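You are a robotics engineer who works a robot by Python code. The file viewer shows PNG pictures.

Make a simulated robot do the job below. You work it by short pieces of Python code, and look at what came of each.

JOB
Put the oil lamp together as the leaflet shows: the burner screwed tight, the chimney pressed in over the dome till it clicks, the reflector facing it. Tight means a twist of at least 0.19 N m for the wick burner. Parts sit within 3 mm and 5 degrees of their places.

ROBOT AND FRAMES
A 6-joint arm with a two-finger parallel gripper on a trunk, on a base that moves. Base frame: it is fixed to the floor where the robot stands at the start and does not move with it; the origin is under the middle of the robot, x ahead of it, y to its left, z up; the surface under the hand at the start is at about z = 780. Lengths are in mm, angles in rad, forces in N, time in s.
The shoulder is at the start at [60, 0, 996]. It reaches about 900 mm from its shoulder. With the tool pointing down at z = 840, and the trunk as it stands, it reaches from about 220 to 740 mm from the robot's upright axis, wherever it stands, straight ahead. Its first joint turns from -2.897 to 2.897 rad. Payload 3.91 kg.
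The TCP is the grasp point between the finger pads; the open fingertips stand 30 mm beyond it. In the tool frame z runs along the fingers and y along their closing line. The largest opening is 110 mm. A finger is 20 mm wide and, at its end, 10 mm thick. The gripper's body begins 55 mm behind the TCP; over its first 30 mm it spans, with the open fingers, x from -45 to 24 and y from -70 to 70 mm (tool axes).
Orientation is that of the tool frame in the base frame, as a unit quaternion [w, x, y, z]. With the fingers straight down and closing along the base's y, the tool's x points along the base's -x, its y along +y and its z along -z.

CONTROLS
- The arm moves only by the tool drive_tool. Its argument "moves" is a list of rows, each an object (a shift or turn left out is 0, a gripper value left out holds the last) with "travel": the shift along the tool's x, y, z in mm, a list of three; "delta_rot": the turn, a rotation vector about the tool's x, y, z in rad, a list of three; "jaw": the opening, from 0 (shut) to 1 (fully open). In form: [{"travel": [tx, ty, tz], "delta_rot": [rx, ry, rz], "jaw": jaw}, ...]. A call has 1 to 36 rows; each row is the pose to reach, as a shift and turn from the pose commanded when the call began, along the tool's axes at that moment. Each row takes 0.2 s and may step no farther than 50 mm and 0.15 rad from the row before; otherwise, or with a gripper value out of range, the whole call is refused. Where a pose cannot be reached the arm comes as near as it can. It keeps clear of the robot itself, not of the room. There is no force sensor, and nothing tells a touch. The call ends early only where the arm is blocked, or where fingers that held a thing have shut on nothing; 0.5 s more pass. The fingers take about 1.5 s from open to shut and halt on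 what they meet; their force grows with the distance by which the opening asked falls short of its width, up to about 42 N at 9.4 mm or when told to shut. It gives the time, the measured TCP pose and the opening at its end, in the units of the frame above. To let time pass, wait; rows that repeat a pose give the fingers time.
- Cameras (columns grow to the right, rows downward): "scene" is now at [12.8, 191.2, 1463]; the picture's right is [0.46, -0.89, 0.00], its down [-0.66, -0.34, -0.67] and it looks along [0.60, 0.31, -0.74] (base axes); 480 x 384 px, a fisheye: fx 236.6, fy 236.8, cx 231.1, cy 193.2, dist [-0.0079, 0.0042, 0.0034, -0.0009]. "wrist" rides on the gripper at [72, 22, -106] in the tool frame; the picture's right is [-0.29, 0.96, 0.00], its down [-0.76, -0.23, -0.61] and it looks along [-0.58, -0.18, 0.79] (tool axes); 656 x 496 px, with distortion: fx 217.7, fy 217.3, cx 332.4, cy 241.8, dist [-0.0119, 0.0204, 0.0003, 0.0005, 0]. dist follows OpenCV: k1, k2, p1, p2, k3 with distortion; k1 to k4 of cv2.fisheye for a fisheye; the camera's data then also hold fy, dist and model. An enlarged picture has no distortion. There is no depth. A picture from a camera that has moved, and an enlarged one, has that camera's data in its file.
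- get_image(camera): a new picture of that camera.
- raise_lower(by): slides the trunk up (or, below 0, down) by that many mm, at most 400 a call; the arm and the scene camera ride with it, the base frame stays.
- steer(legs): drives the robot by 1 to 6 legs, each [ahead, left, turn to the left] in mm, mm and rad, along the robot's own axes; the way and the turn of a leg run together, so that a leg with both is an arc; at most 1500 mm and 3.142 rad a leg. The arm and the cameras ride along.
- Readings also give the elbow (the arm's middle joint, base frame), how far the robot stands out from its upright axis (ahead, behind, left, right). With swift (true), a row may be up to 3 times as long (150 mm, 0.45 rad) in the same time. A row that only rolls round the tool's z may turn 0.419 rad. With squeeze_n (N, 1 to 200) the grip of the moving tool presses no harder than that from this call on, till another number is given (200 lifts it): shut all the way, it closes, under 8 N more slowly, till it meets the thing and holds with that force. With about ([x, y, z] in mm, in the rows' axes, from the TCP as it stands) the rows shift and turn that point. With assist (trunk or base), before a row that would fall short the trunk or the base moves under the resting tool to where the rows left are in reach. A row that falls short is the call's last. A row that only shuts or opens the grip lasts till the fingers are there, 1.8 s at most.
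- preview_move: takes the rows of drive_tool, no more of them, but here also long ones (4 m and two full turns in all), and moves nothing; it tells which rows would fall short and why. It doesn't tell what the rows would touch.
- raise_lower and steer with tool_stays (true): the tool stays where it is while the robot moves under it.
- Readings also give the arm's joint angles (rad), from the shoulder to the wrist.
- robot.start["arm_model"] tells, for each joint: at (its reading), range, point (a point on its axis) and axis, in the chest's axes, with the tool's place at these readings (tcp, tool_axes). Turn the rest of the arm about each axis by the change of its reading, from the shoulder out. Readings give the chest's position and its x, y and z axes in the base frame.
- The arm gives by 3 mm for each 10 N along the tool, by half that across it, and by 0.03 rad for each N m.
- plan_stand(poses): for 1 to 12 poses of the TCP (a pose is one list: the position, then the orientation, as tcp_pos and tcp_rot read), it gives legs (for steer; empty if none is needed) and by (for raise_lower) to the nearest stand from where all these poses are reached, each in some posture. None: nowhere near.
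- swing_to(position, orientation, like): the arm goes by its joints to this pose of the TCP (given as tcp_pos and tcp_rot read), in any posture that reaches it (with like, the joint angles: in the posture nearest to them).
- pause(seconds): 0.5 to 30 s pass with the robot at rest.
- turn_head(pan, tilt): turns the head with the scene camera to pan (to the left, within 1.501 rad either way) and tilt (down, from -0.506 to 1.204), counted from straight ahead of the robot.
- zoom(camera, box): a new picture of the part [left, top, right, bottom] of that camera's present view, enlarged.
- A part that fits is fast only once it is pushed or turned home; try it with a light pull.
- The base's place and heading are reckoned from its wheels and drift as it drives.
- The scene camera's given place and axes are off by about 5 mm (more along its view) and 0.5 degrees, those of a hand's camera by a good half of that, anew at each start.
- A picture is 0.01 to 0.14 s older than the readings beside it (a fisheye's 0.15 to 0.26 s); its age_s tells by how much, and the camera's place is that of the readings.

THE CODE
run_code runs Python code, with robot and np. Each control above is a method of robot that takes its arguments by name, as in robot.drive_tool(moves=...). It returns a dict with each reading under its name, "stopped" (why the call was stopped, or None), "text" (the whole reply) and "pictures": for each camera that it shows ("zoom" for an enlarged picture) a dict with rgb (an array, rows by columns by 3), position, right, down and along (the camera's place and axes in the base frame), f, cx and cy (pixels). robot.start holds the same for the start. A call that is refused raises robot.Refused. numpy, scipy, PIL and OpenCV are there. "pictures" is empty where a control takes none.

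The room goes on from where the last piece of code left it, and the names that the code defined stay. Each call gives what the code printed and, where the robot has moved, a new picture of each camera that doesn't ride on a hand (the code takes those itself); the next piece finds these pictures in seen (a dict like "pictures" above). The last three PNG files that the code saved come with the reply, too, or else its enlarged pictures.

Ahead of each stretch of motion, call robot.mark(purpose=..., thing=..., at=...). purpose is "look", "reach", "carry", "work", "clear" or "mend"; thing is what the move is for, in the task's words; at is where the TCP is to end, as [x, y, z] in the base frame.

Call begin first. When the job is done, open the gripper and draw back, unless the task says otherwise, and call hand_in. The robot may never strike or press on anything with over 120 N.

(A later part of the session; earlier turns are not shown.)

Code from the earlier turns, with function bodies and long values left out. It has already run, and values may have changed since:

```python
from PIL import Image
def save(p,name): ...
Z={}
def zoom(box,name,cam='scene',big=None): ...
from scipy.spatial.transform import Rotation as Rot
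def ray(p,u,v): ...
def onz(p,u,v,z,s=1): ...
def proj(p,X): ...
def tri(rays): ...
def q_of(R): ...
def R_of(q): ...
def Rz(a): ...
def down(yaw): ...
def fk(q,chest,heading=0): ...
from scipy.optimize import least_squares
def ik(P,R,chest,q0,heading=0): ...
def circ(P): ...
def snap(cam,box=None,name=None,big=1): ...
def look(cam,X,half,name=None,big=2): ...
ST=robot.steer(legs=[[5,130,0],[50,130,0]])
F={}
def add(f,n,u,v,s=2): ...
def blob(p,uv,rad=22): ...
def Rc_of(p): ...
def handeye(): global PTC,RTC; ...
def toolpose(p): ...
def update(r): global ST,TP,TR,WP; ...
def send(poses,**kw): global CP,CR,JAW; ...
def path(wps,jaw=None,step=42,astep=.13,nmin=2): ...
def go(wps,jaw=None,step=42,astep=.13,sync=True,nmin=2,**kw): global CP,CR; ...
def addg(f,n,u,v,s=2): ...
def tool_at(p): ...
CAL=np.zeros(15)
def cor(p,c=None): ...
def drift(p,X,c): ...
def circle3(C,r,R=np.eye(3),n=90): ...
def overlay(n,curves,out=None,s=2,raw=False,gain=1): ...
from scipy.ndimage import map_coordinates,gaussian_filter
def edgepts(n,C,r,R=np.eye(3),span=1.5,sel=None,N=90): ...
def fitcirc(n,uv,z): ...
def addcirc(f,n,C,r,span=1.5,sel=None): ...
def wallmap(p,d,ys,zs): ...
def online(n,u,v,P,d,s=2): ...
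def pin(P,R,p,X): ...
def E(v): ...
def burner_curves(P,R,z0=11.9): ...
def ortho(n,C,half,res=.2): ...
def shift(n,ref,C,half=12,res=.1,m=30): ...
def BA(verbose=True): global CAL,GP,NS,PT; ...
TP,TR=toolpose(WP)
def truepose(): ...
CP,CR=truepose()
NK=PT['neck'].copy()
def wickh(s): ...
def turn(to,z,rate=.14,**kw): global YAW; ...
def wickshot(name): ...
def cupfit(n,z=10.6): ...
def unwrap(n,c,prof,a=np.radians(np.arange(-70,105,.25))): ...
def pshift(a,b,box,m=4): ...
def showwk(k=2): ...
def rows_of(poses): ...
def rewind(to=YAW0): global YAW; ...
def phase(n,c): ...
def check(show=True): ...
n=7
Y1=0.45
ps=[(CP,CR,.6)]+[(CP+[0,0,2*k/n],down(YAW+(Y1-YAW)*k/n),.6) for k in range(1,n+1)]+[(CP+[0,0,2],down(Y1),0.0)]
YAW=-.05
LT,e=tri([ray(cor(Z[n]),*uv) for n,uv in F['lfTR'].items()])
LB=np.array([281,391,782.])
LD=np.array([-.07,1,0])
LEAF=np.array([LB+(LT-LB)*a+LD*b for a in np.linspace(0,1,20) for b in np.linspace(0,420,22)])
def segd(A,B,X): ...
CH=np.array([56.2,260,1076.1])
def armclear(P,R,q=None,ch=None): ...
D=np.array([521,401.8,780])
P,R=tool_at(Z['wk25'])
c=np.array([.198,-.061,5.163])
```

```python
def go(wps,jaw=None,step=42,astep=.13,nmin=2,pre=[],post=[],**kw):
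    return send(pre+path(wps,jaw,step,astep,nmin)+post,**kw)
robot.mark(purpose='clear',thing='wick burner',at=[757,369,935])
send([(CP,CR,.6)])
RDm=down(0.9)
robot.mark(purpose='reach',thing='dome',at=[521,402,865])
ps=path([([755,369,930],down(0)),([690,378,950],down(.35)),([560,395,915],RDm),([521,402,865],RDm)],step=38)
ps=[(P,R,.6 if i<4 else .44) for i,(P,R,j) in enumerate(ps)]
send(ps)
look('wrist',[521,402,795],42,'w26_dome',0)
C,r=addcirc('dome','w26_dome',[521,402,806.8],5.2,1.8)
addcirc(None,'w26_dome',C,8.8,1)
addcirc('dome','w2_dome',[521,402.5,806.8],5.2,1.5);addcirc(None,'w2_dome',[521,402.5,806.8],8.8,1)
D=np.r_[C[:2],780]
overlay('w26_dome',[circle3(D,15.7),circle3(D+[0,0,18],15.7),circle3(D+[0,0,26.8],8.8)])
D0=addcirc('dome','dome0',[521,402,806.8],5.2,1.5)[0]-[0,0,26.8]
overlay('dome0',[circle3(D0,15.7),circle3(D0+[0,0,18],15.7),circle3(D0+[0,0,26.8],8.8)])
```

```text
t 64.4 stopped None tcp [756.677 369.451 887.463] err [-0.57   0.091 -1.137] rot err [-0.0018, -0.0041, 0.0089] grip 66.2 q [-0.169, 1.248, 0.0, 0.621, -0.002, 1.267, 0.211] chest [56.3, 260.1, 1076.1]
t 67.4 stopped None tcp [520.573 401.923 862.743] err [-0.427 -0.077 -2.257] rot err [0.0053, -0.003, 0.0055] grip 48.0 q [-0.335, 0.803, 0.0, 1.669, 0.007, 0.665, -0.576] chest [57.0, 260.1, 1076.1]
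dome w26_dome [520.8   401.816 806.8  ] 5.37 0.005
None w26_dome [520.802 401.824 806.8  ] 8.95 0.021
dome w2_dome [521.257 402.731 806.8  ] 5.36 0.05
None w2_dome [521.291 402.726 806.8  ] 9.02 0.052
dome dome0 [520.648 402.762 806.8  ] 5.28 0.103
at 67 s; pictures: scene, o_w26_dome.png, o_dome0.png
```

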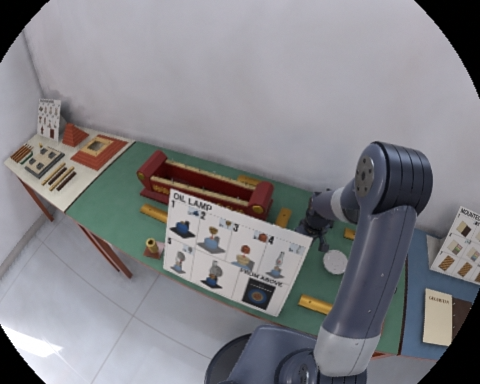

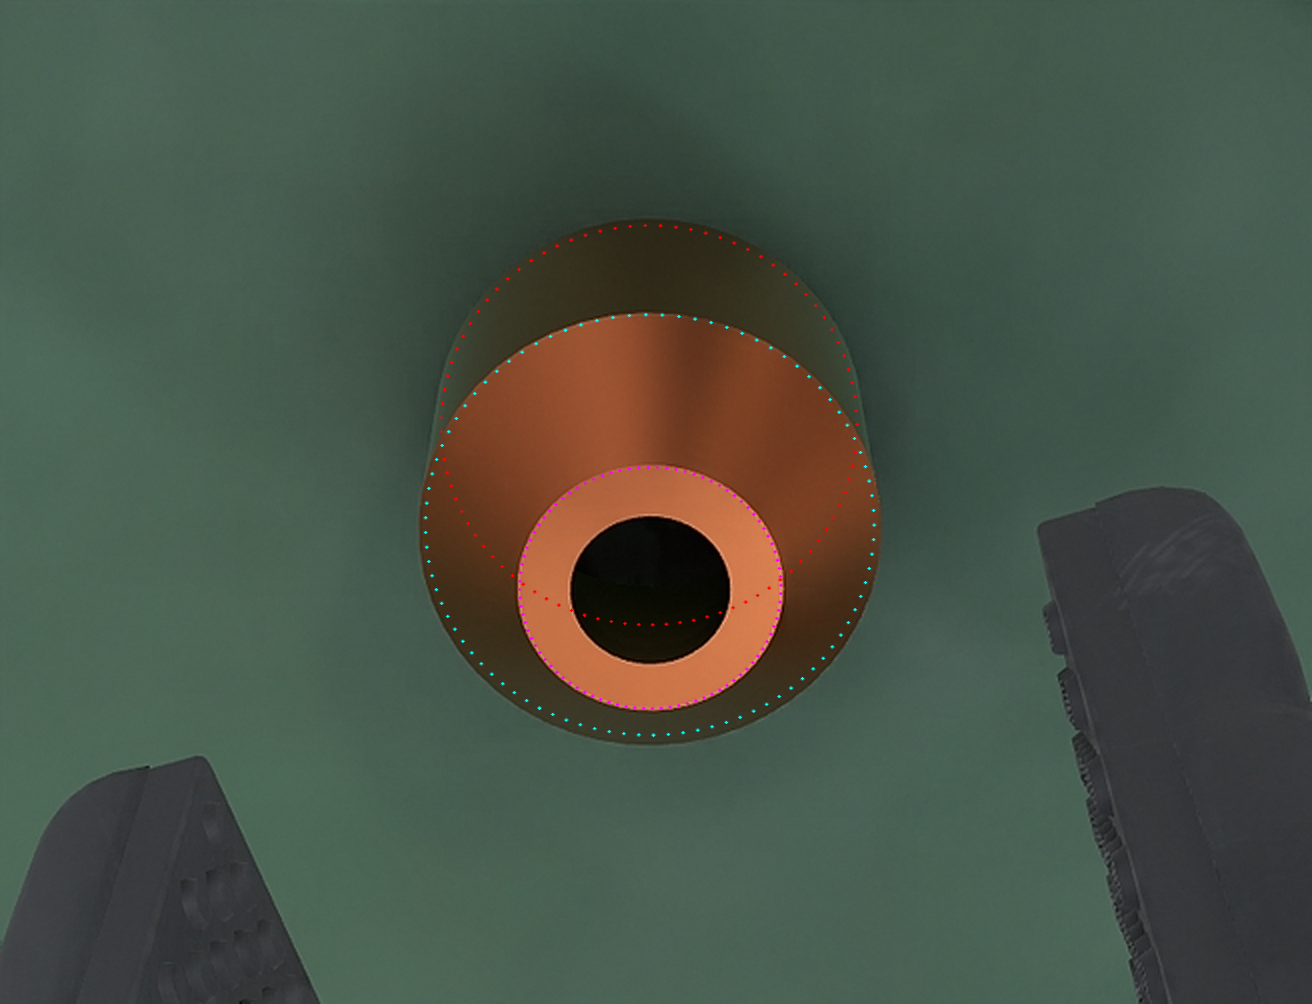

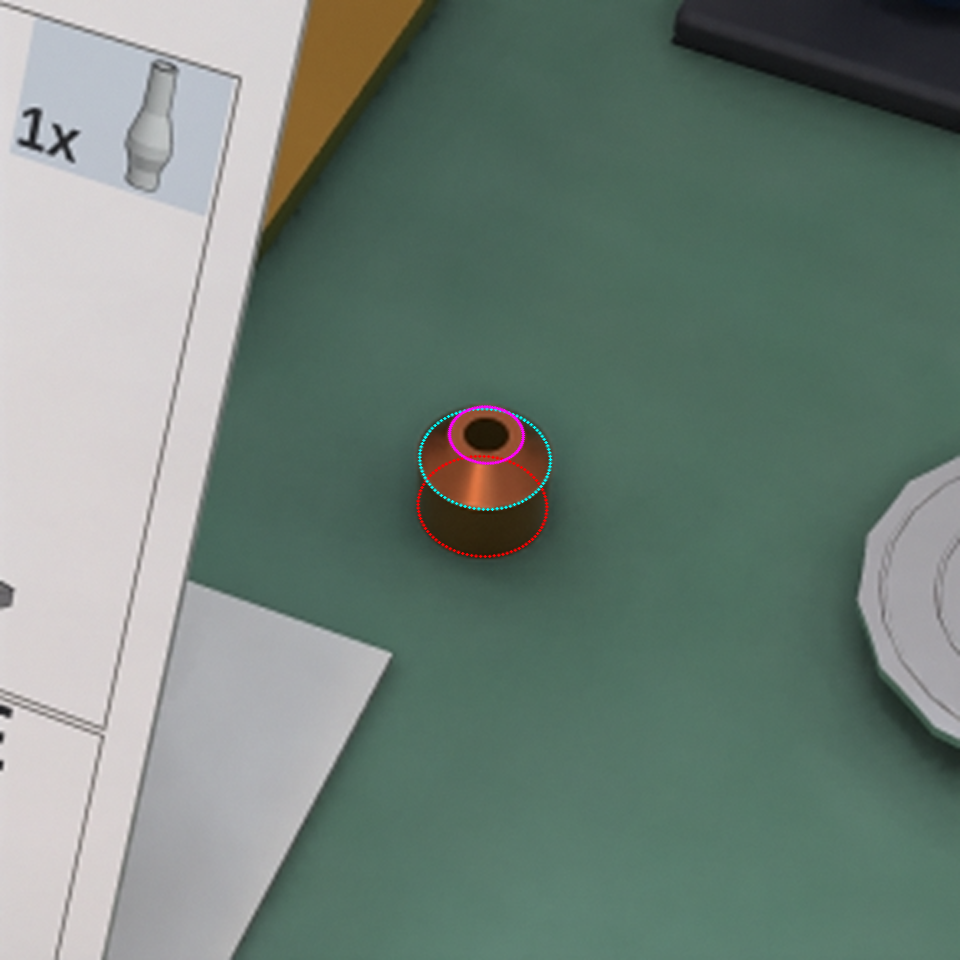

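```python
robot.mark(purpose='reach',thing='dome',at=[521,402,823])
ps=path([([521.1,401.9,823.3],RDm)],jaw=.4,step=18)
send(ps+[(ps[-1][0],RDm,0.0)],squeeze_n=14)
def domefit(n,z=15.3):
    P,R=tool_at(Z[n]);C=P+R@[0,0,z];r=5.37
    for sp in (1.8,.8,.5):
        x,e=fitcirc(n,edgepts(n,C,r,span=sp),C[2]);C[:2]=x[:2];r=x[2]
    x,e=fitcirc(n,edgepts(n,C,r*8.95/5.37,span=.5),C[2])
    return R.T@(C-P),r,x[2]
look('wrist',TP+TR@[0,0,25],50,'w27_dome',2);print(domefit('w27_dome'))
```

```text
t 70.3 stopped None tcp [520.022 401.135 821.608] err [-1.078 -0.765 -1.692] rot err [0.0006, -0.0026, 0.0056] grip 31.6 q [-0.337, 0.904, 0.0, 1.656, 0.003, 0.578, -0.572] chest [57.1, 260.1, 1076.1]
(array([-1.04 , -0.008, 15.302]), np.float64(5.44261385571867), np.float64(9.042984184418168))
at 70 s; pictures: scene, w27_dome.png
```

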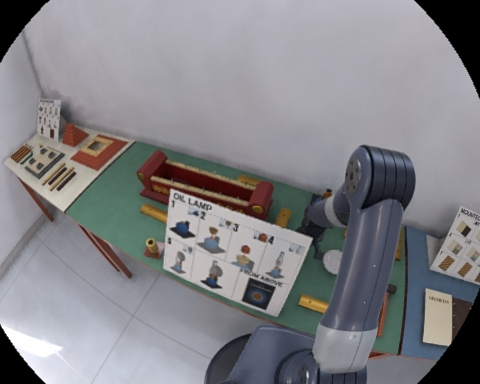

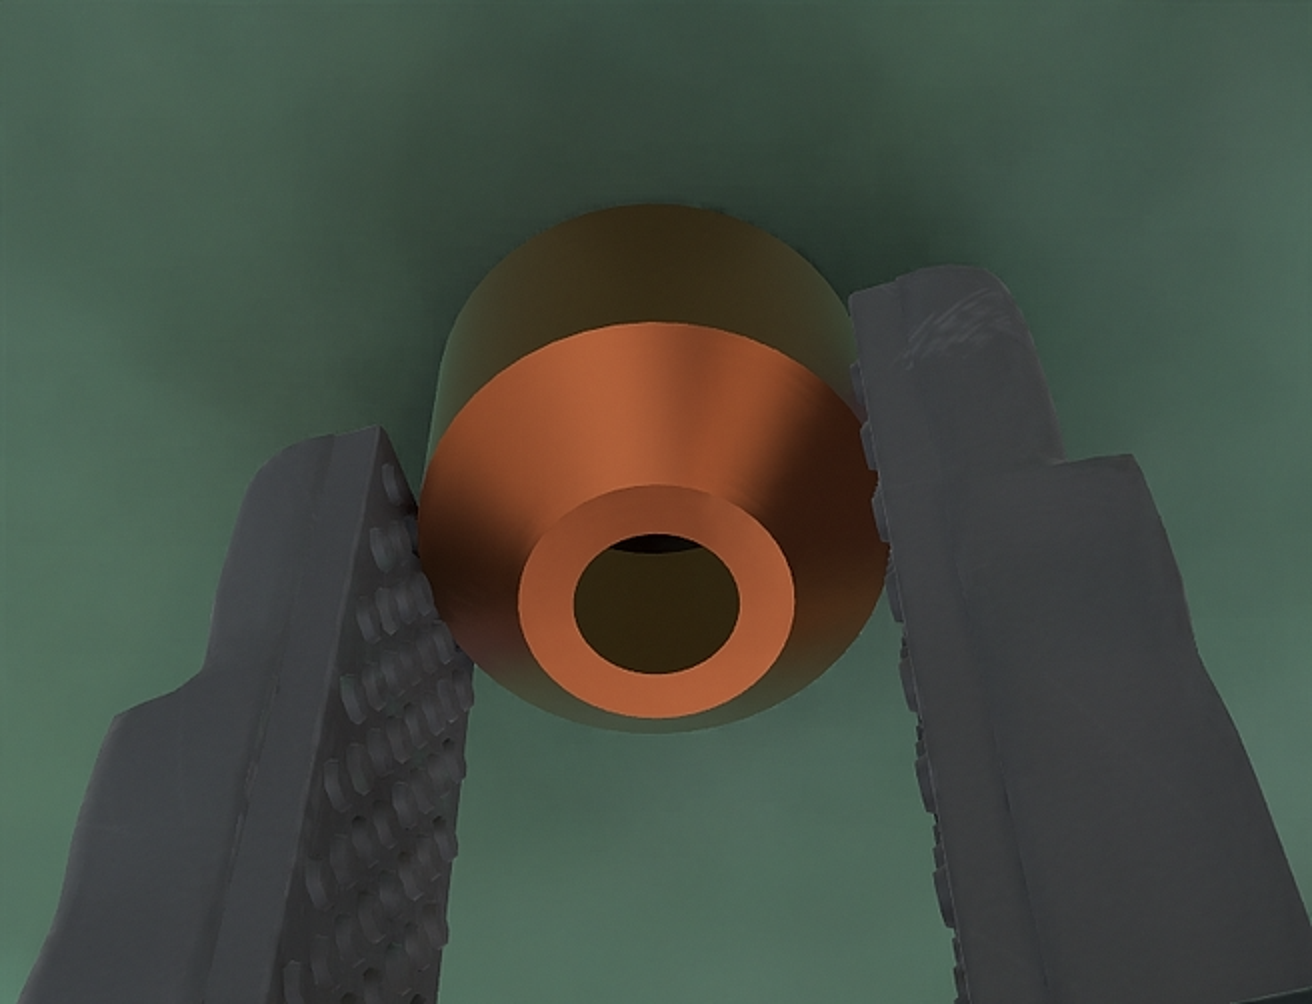

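```python
RP=down(0.2)
robot.mark(purpose='carry',thing='dome',at=[NK[0],NK[1],915])
go([([524,401,880],RDm),([600,388,955],down(.7)),([730,371,975],RP),([NK[0],NK[1],941],RP)],step=38)
look('wrist',TP+TR@[0,0,40],60,'w28_dome',2);print(domefit('w28_dome',14.1))
look('scene',[758,369,885],20,'s28_font',2)
C,r=addcirc(None,'w28_dome',[NK[0],NK[1],883.4],26.2,1.5,sel=lambda a:(a>95)&(a<255));print('cup in tool',TR.T@(C-TP))
```

```text
t 73.0 stopped None tcp [758.234 368.74  939.16 ] err [ 0.986 -0.621 -1.84 ] rot err [0.0034, 0.0032, 0.0066] grip 31.6 q [-0.168, 1.187, 0.0, 0.581, 0.005, 1.375, -0.042] chest [57.3, 260.6, 1077.2]
(array([-0.298,  0.197, 14.1  ]), np.float64(5.376364386679091), np.float64(8.921100248382094))
None w28_dome [757.801 369.013 883.4  ] 26.12 0.021
cup in tool [ 0.229  0.135 55.761]
at 73 s; pictures: scene, w28_dome.png, s28_font.png
```

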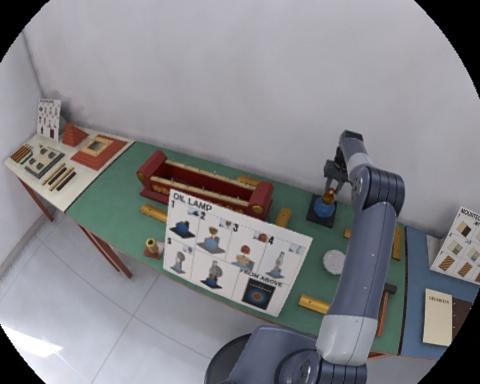

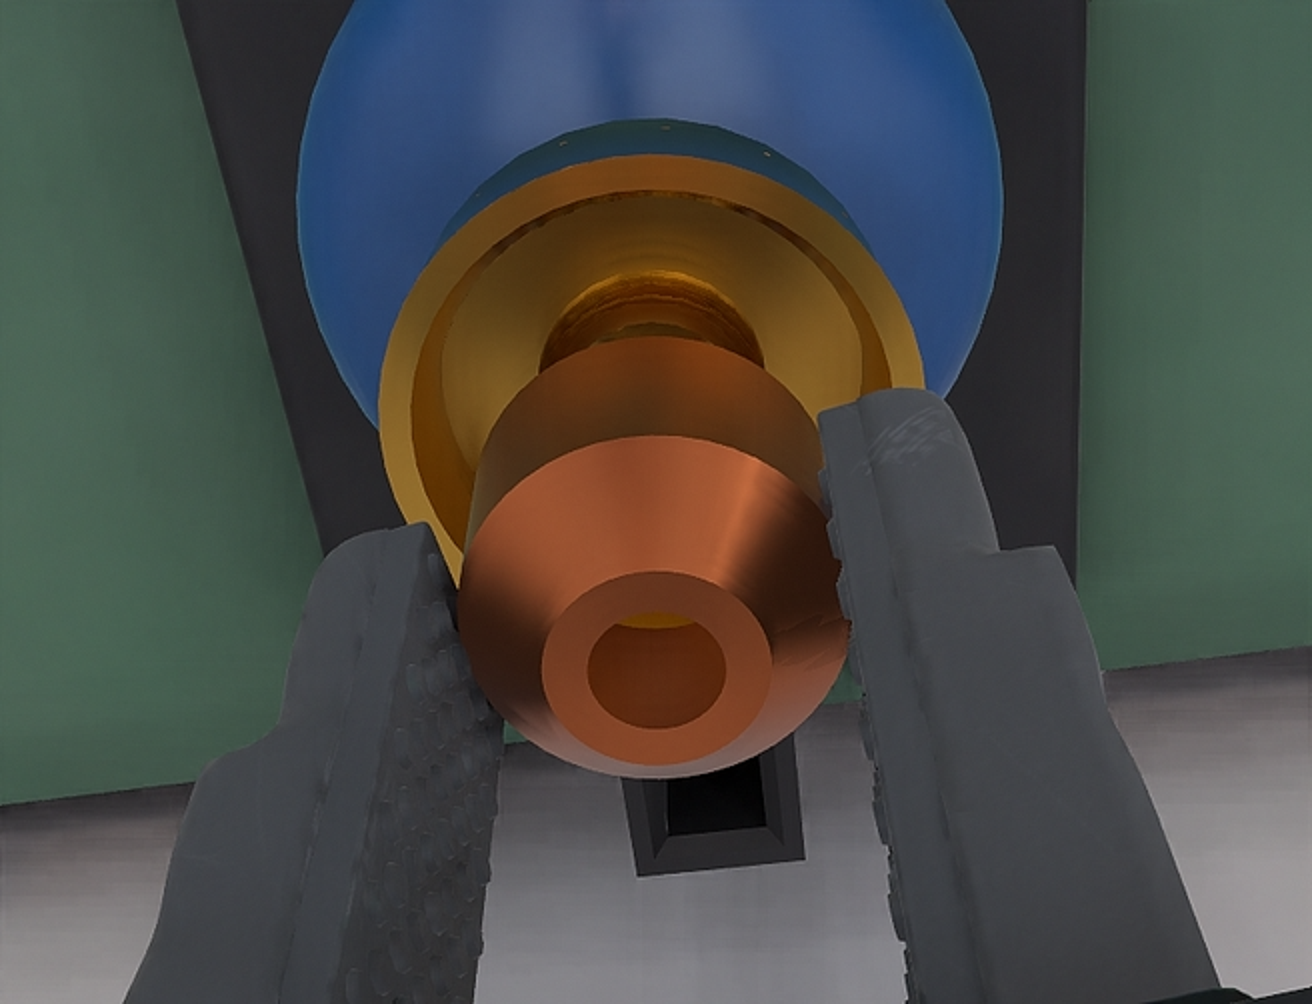

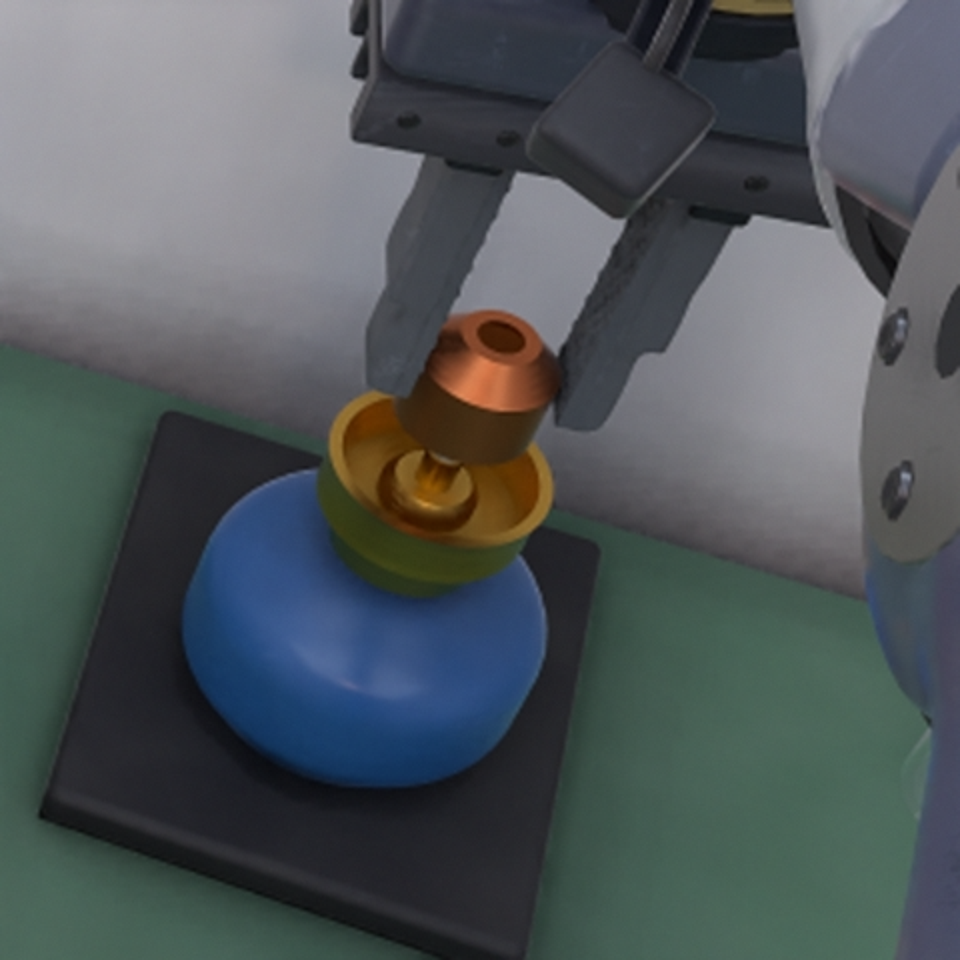

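```python
go([(CP+[-.2,0,-25.6],RP)],step=12)
look('wrist',TP+TR@[0,0,25],55,'w29_dome',0);print(domefit('w29_dome',14.1))
robot.mark(purpose='clear',thing='dome',at=CP.tolist())
send([(CP,CR,.42)])
look('wrist',TP+TR@[0,0,25],55,'w30_dome',2);print(domefit('w30_dome',15.5))
look('scene',[758,369,885],20,'s30_font',2)
C,r=addcirc(None,'w30_dome',TP+TR@[0,0,30.5],26.2,1.5,sel=lambda a:(a>115)&(a<255));print('cup in tool',TR.T@(C-TP))
overlay('s30_font',[circle3([NK[0],NK[1],883.4],26.2),circle3([NK[0],NK[1],871.4+26.8],8.95)])
```

```text
t 74.4 stopped None tcp [758.553 369.537 914.273] err [ 1.505  0.177 -1.127] rot err [0.0033, 0.003, 0.0067] grip 31.6 q [-0.169, 1.218, 0.0, 0.597, 0.005, 1.328, -0.04] chest [57.2, 260.5, 1077.2]
(array([-0.562,  0.198, 14.099]), np.float64(5.318105043653273), np.float64(8.844744023026488))
t 75.0 stopped None tcp [758.06  369.653 914.262] err [ 1.013  0.293 -1.138] rot err [0.0052, -0.0036, 0.0082] grip 46.4 q [-0.168, 1.211, 0.0, 0.609, 0.007, 1.314, -0.042] chest [57.3, 260.6, 1077.2]
(array([ 0.664, -0.168, 15.496]), np.float64(5.375414596475546), np.float64(8.931029532954845))
None w30_dome [756.97  368.682 883.763] 26.02 0.008
cup in tool [ 1.405 -0.858 30.49 ]
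at 75 s; pictures: scene, w30_dome.png, s30_font.png, o_s30_font.png
```

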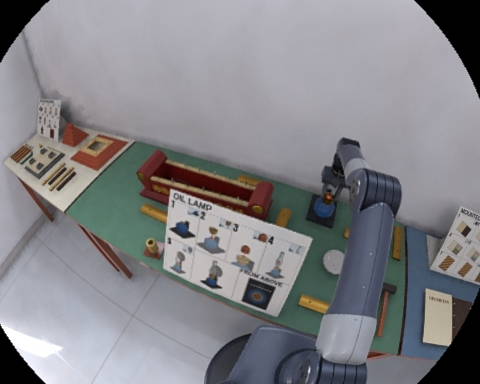

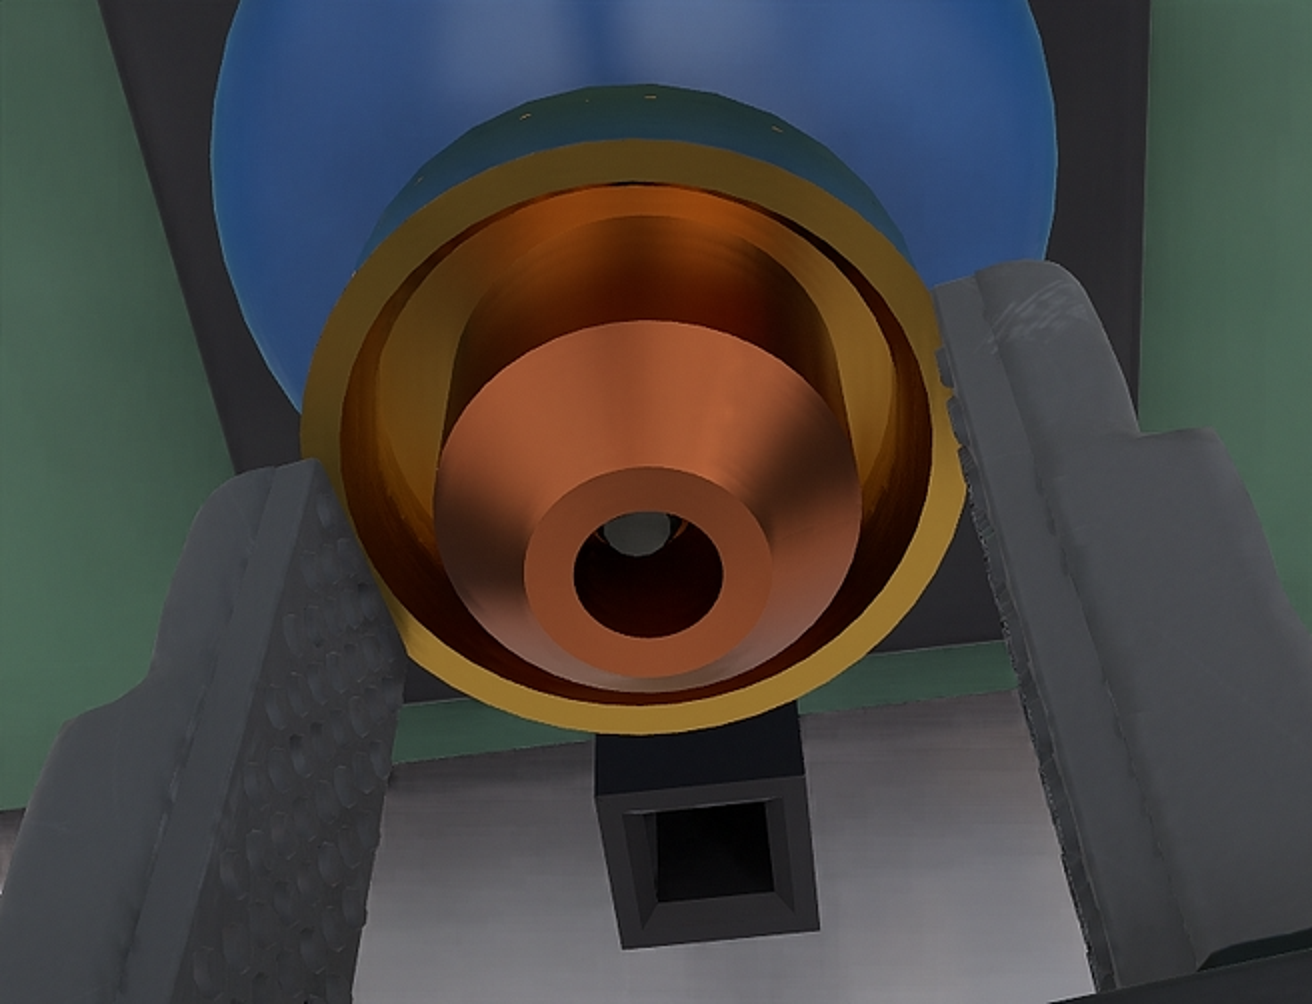

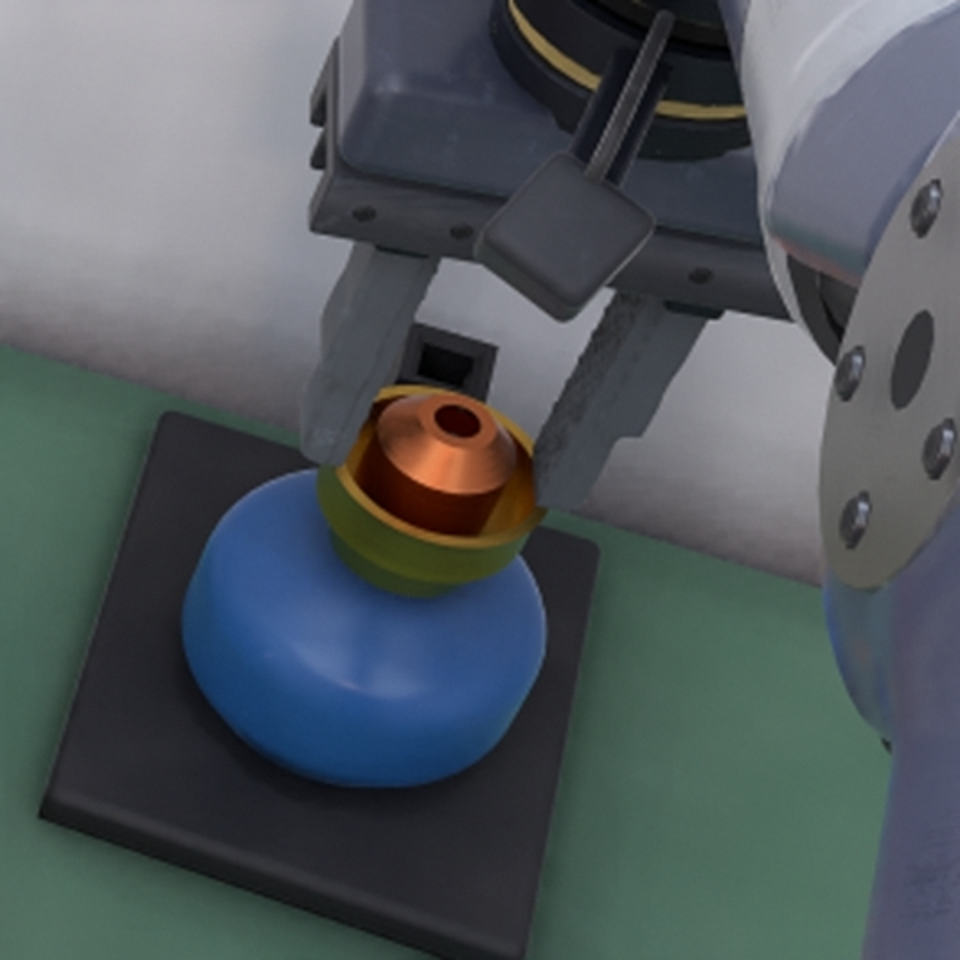

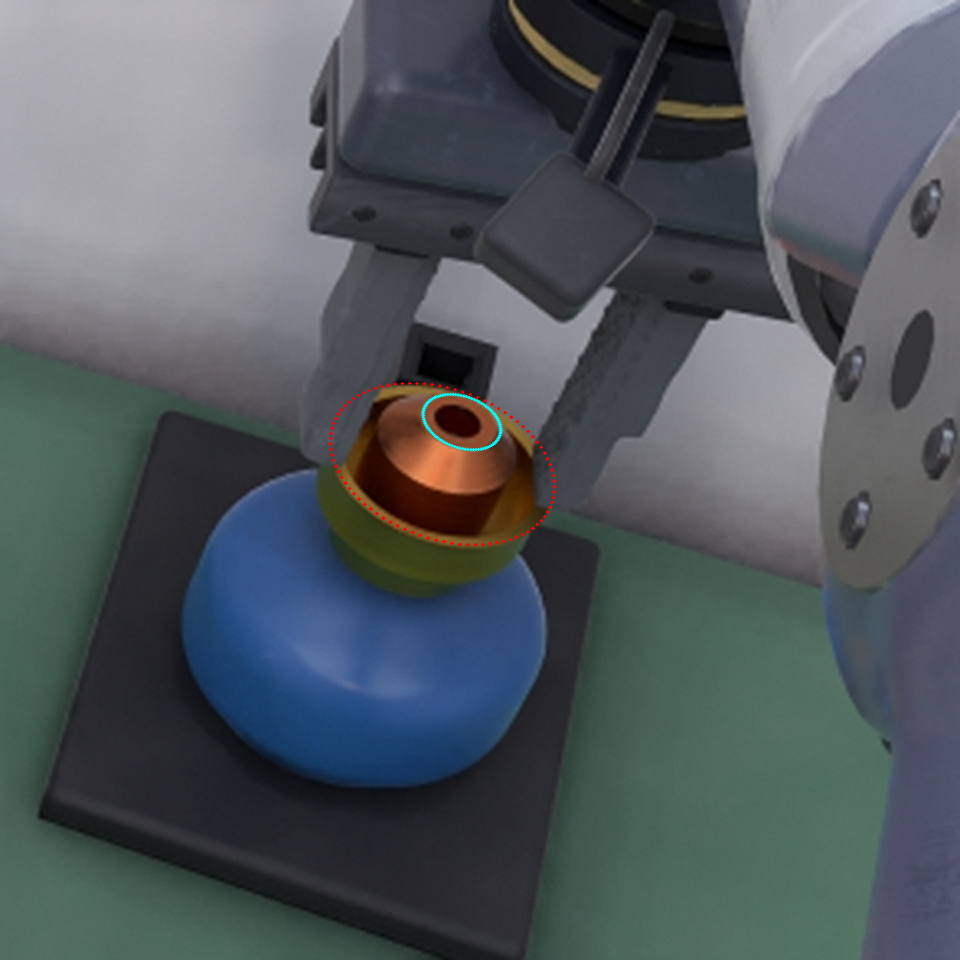

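```python
p=Z['s2_chim'];g=p['rgb'].astype(float);e=np.clip(128+(g-gaussian_filter(g,(7,7,0)))*7,0,255).astype(np.uint8);Z['s2_chimE']=dict(p,rgb=e)
B=onz(cor(p),272,648,780,2);print(B,online('s2_chim',542,275,B,[0,0,1]))
def chim_curves(B,prof,R=np.eye(3),n=60): return [circle3(np.array(B)+R@[0,0,h],r,R,n) for h,r in prof]
PROF=[(0,20),(16,20),(40,29),(54,29),(88,17),(150,15.5)]
Image.fromarray(e[90:380,70:330]).resize((1040,1160),Image.BICUBIC).save('a.png')
overlay('s2_chimE',chim_curves(B,PROF),s=4);Image.open('o_s2_chimE.png').crop((280,360,1320,1520)).save('o_s2_chimE.png')
```

```text
[810.85  207.618 780.   ] (np.float64(158.7156841276308), array([ 0.376,  1.181, -0.   ]))
at 75 s; pictures: a.png, o_s2_chimE.png
```

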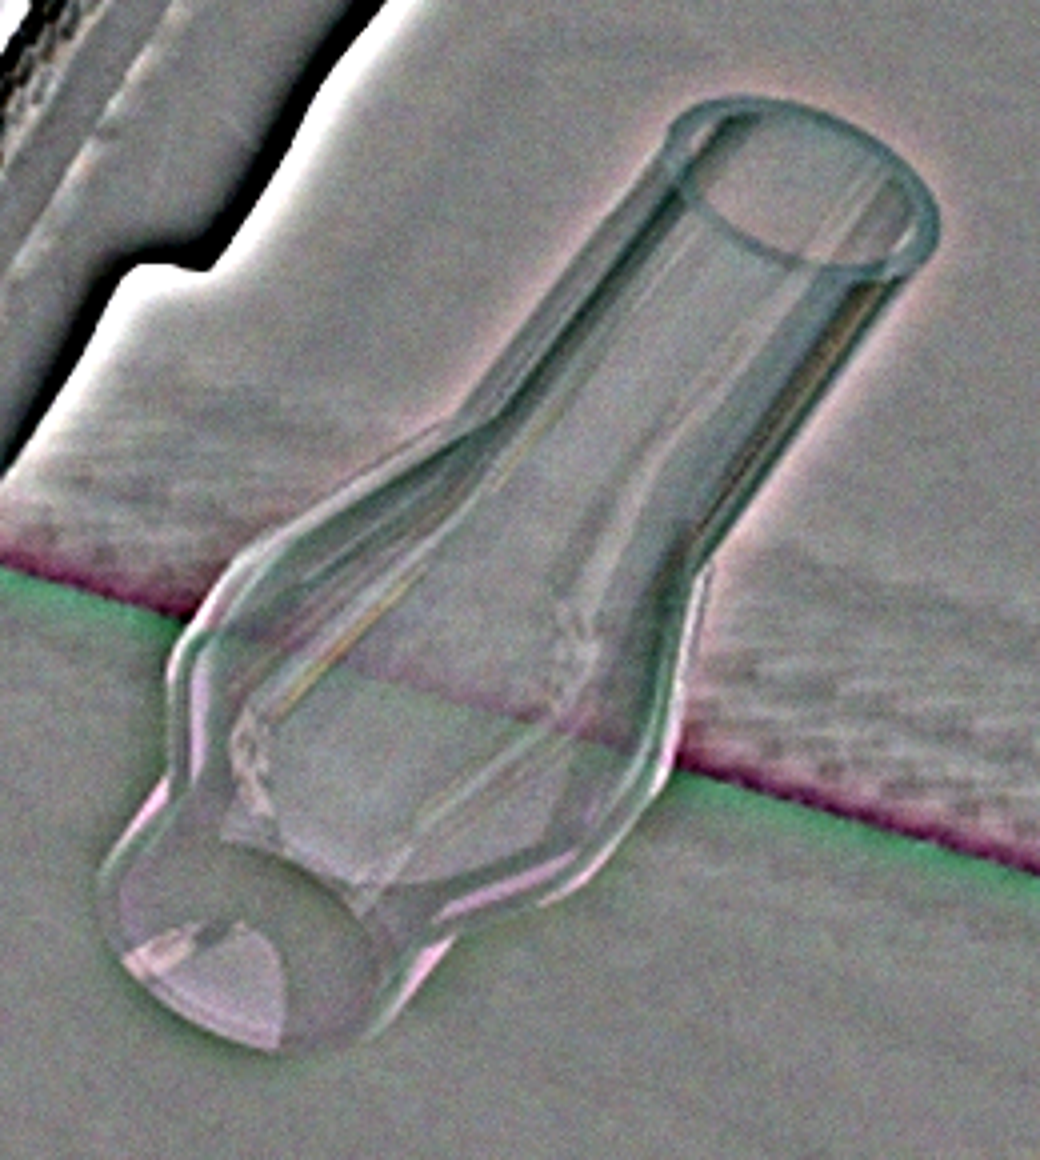

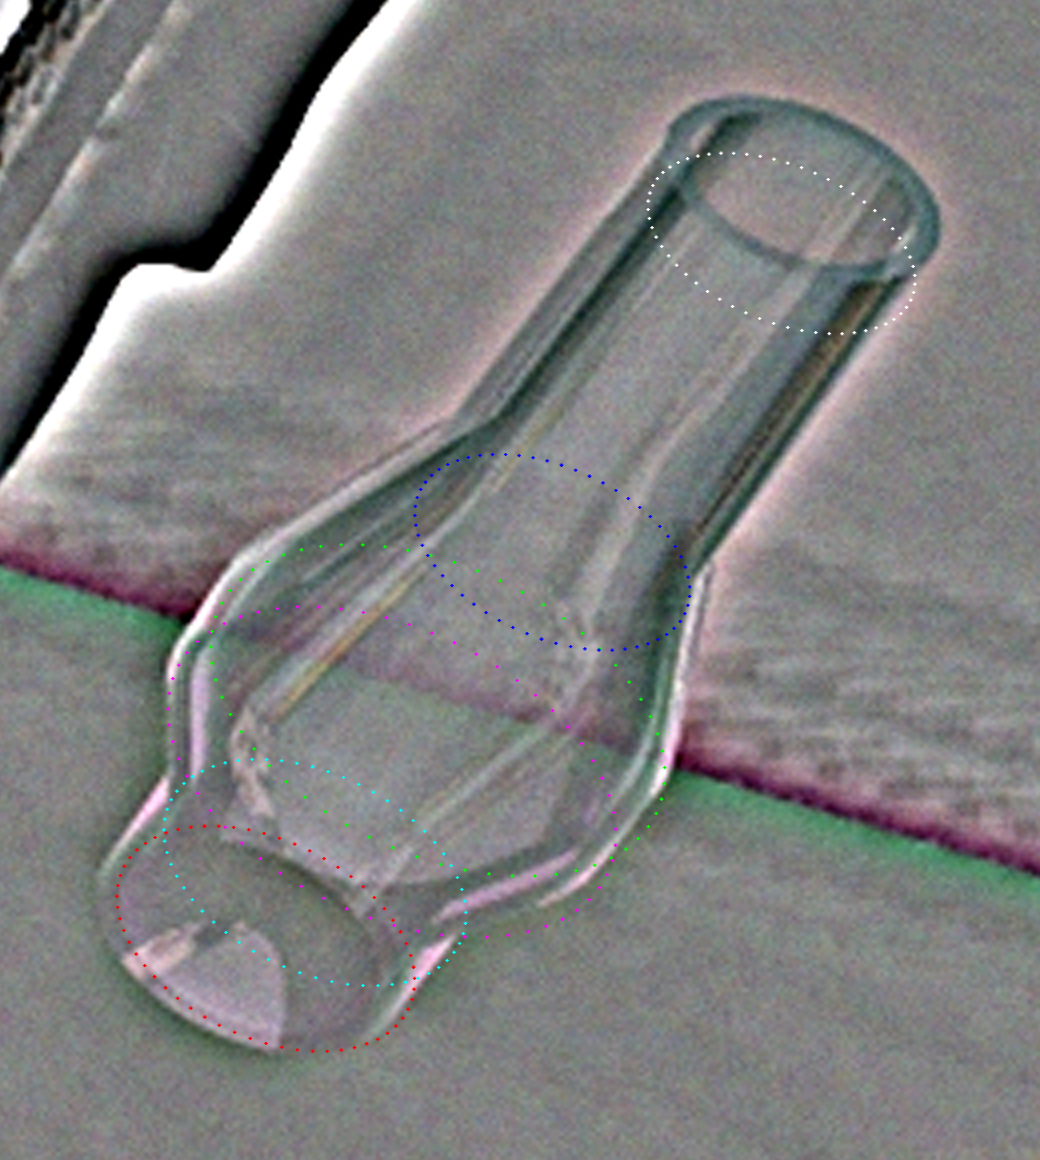

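```python
CB=np.array([810.3,209.2,780]);PROF=[(0,20.5),(20,20.5),(42,29),(58,29),(97,17.3),(160,16)]
print('seam',online('w8_cup',205,70,PT['sBR'],[0,0,-1]),online('w8_cup',350,139,PT['sFR'],[0,0,-1]),online('w7_font',245,128,PT['sBR'],[0,0,-1]),online('w7_font',415,215,PT['sFR'],[0,0,-1]))
print('foot',online('w8_cup',265,28,PT['sBR'],[0,0,-1]),online('w7_font',303,83,PT['sBR'],[0,0,-1]))
SC=np.mean([PT[k] for k in('sBL','sBR','sFR','sFL')],0);print('socket',SC,SC-NK,np.degrees(np.arctan2(*(SC-NK)[1::-1])),np.degrees(np.arctan2(*(PT['bFL']-PT['bFR'])[1::-1])))
for uv in [(200,214),(351,288),(305,437),(158,367)]: print('mouth',onz(cor(Z['w7_font']),*uv,SC[2],2)-SC)
for uv in [(217,238),(331,293),(297,407),(183,354)]: print('bore',onz(cor(Z['w7_font']),*uv,SC[2]-2.5,2)-SC)
for n in ('w2_refl','s2_refl','w0_refl'):
    im=Image.fromarray(Z[n]['rgb']);im.resize((im.width*2,im.height*2),Image.BICUBIC).save(n+'.png')
```

```text
seam (np.float64(32.55276089256028), array([-0.516,  0.346,  0.   ])) (np.float64(31.680459616644704), array([ 0.468, -0.147,  0.   ])) (np.float64(32.1631335132984), array([ 0.148, -0.087,  0.   ])) (np.float64(31.98591919150381), array([ 0.859, -0.209,  0.   ]))
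foot (np.float64(65.69926617647535), array([-0.401,  0.27 ,  0.   ])) (np.float64(68.61952818971939), array([ 0.081, -0.047,  0.   ]))
socket [819.349 371.925 859.151] [62.101  2.565 -2.245] 2.3654028512864267 92.20690457808372
mouth [ 8.658 -8.424  0.   ]
mouth [-7.851 -9.022  0.   ]
mouth [-8.669  7.891  0.   ]
mouth [8.071 8.34  0.   ]
bore [ 6.704 -6.333 -2.5  ]
bore [-5.926 -6.85  -2.5  ]
bore [-6.612  6.102 -2.5  ]
bore [ 6.387  6.625 -2.5  ]
at 75 s; pictures: w2_refl.png, s2_refl.png, w0_refl.png
```

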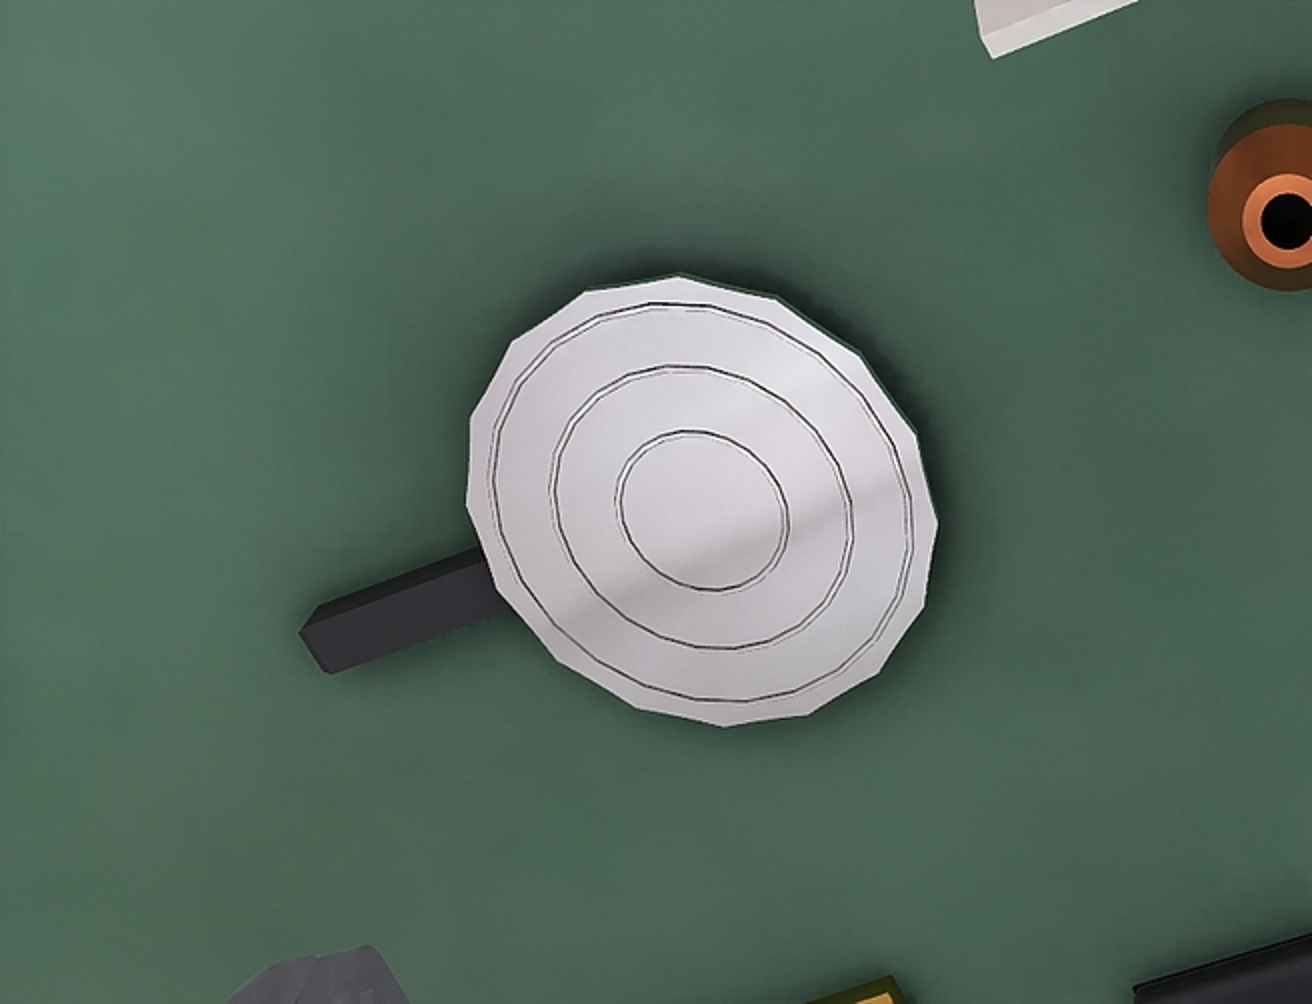

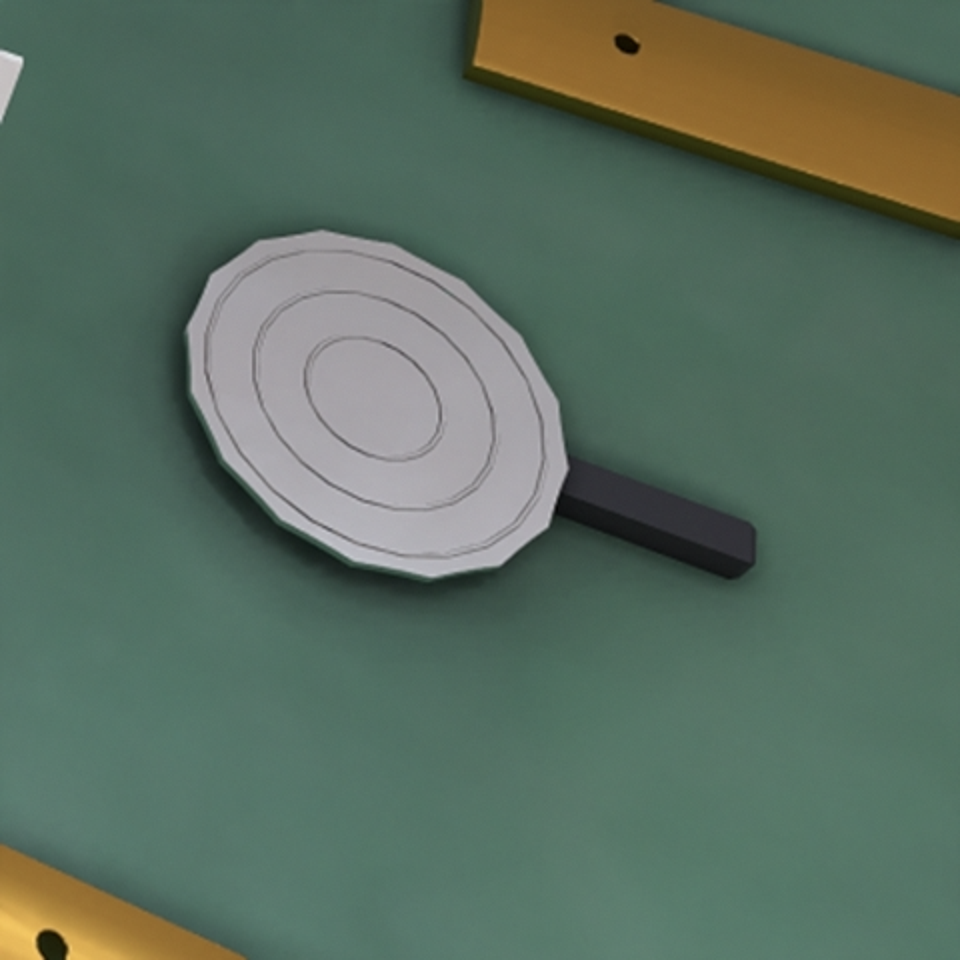

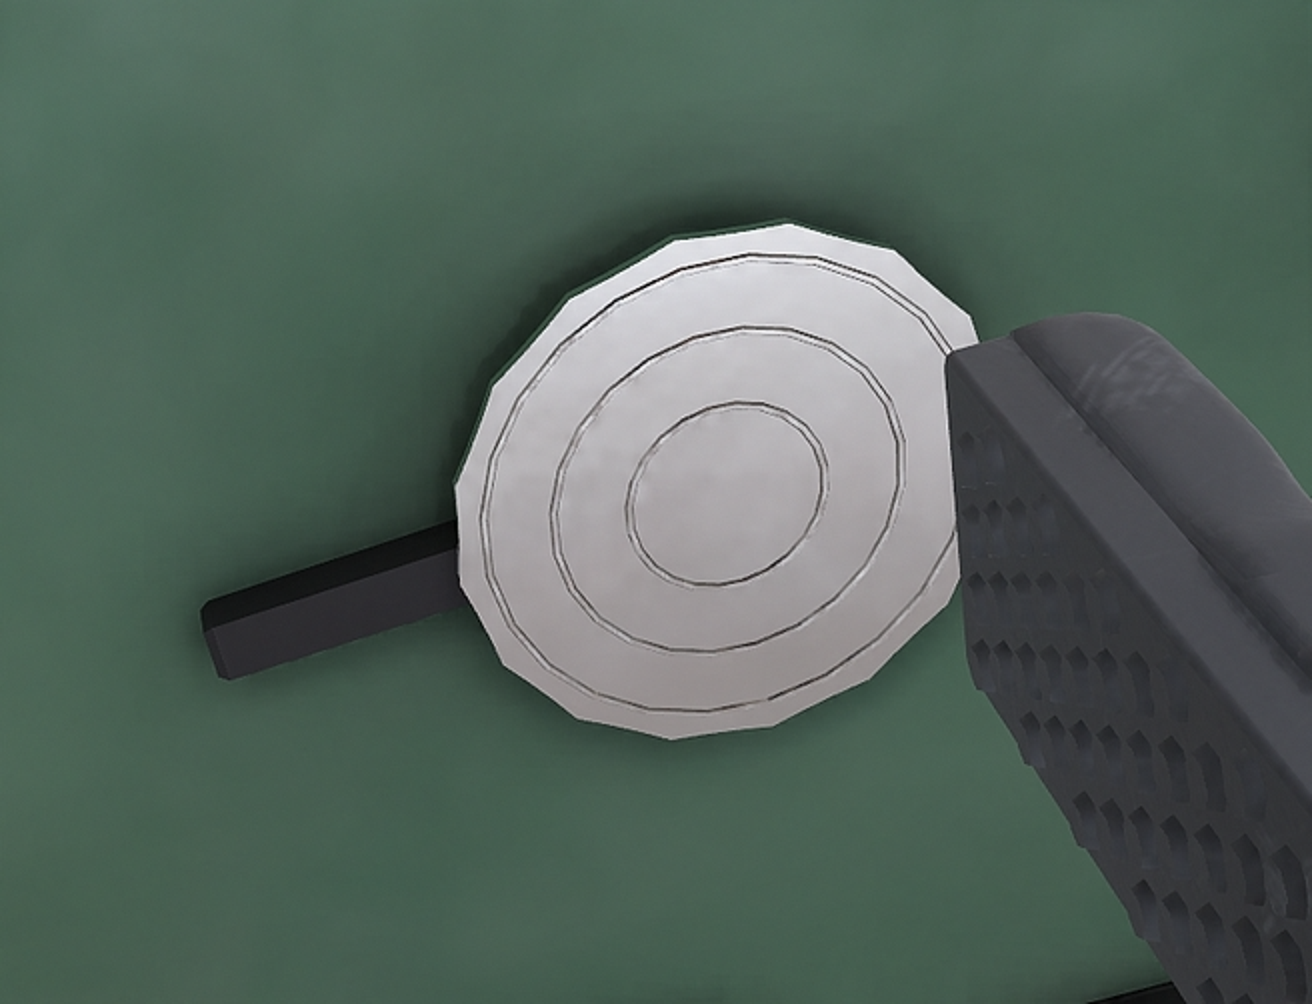

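```python
VO={'w2_refl':dict(enumerate([(497,589),(466,504),(471,416),(512,342),(585,293),(679,277),(776,299),(859,355),(916,435),(938,524),(925,608),(880,673),(809,715),(724,727),(636,708),(557,660)])),
's2_refl':dict(enumerate([(569,468),(549,526),(501,565),(431,578),(355,561),(281,519),(224,458),(191,391),(188,327),(211,275),(258,241),(322,230),(393,243),(462,280),(521,335),(559,401)])),
'w0_refl':{0:(461,584),1:(455,485),2:(494,386),3:(570,300),4:(675,241),5:(790,223),6:(894,250),7:(972,317),12:(773,726),13:(671,740),14:(577,719),15:(503,665)},
'refl0':{0:(590,525),1:(553,587),2:(487,622),3:(402,633),4:(315,616),5:(237,574),6:(182,513),7:(158,446),8:(168,382),9:(210,327),10:(275,295),11:(352,286),12:(435,297),15:(595,460)}}
def corn(n):
    p=cor(Z[n]);t=p['state']['t'];e=NS.get(t,np.zeros(9));P=p['position'];R=Rc_of(p)
    if p['cam']=='wrist': tp,_=tool_at(Z[n]);P=tp+e[3:6]+E(e[6:])@(P-tp);R=E(e[6:])@R
    P=P+e[:3]
    if t<2: H=E([0,0,-CAL[14]]);P=H@(P-[CAL[12],CAL[13],0]);R=H@R
    p['position']=P;p['right'],p['down'],p['along']=R.T;return p
# reflector frame: origin face centre, x along stem, z face normal
def vert(k,r): a=-k*np.pi/8;return np.array([r*np.cos(a),r*np.sin(a),0])
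def fr(x): return np.concatenate([(proj(corn(n),[x[:3]+Rot.from_rotvec(x[3:6]).apply(vert(k,x[6])) for k in d])+.5)*2-.5-np.array(list(d.values())) for n,d in VO.items()]).ravel()
s=least_squares(fr,[548,262,795,0,0,-1.5,46]);RP0=s.x[:3];RR0=Rot.from_rotvec(s.x[3:6]).as_matrix();RAD=s.x[6];print(s.x,np.std(s.fun));print(RR0)
for lab,obs in dict(near=[('w2_refl',307,625),('s2_refl',745,550),('w0_refl',215,626)],far=[('w2_refl',333,674),('s2_refl',750,521),('w0_refl',231,680)],foot=[('w2_refl',321,604),('s2_refl',730,579),('w0_refl',211,597)],tip=[('w2_refl',298,633),('w0_refl',205,632)]).items():
    X,e=tri([ray(corn(n),(u+.5)/2-.5,(v+.5)/2-.5) for n,u,v in obs]);print(lab,X,RR0.T@(X-RP0),np.round(e,2))
```

```text
[547.    261.649 794.735   0.005   0.005  -1.514  50.779] 1.0096437888011704
[[ 0.057  0.998  0.   ]
 [-0.998  0.057 -0.006]
 [-0.006  0.     1.   ]]
near [546.451 165.331 793.576] [96.135 -6.028 -0.578] [0.81 1.89 1.38]
far [558.38  164.652 792.251] [97.5    5.843 -1.895] [0.04 0.2  0.2 ]
foot [545.993 164.342 780.696] [ 97.175  -6.543 -13.453] [0.33 0.52 0.46]
tip [547.117 162.085 791.864] [99.425 -5.548 -2.271] [0.23 0.23]
at 75 s; pictures: none, as the robot has not moved
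```

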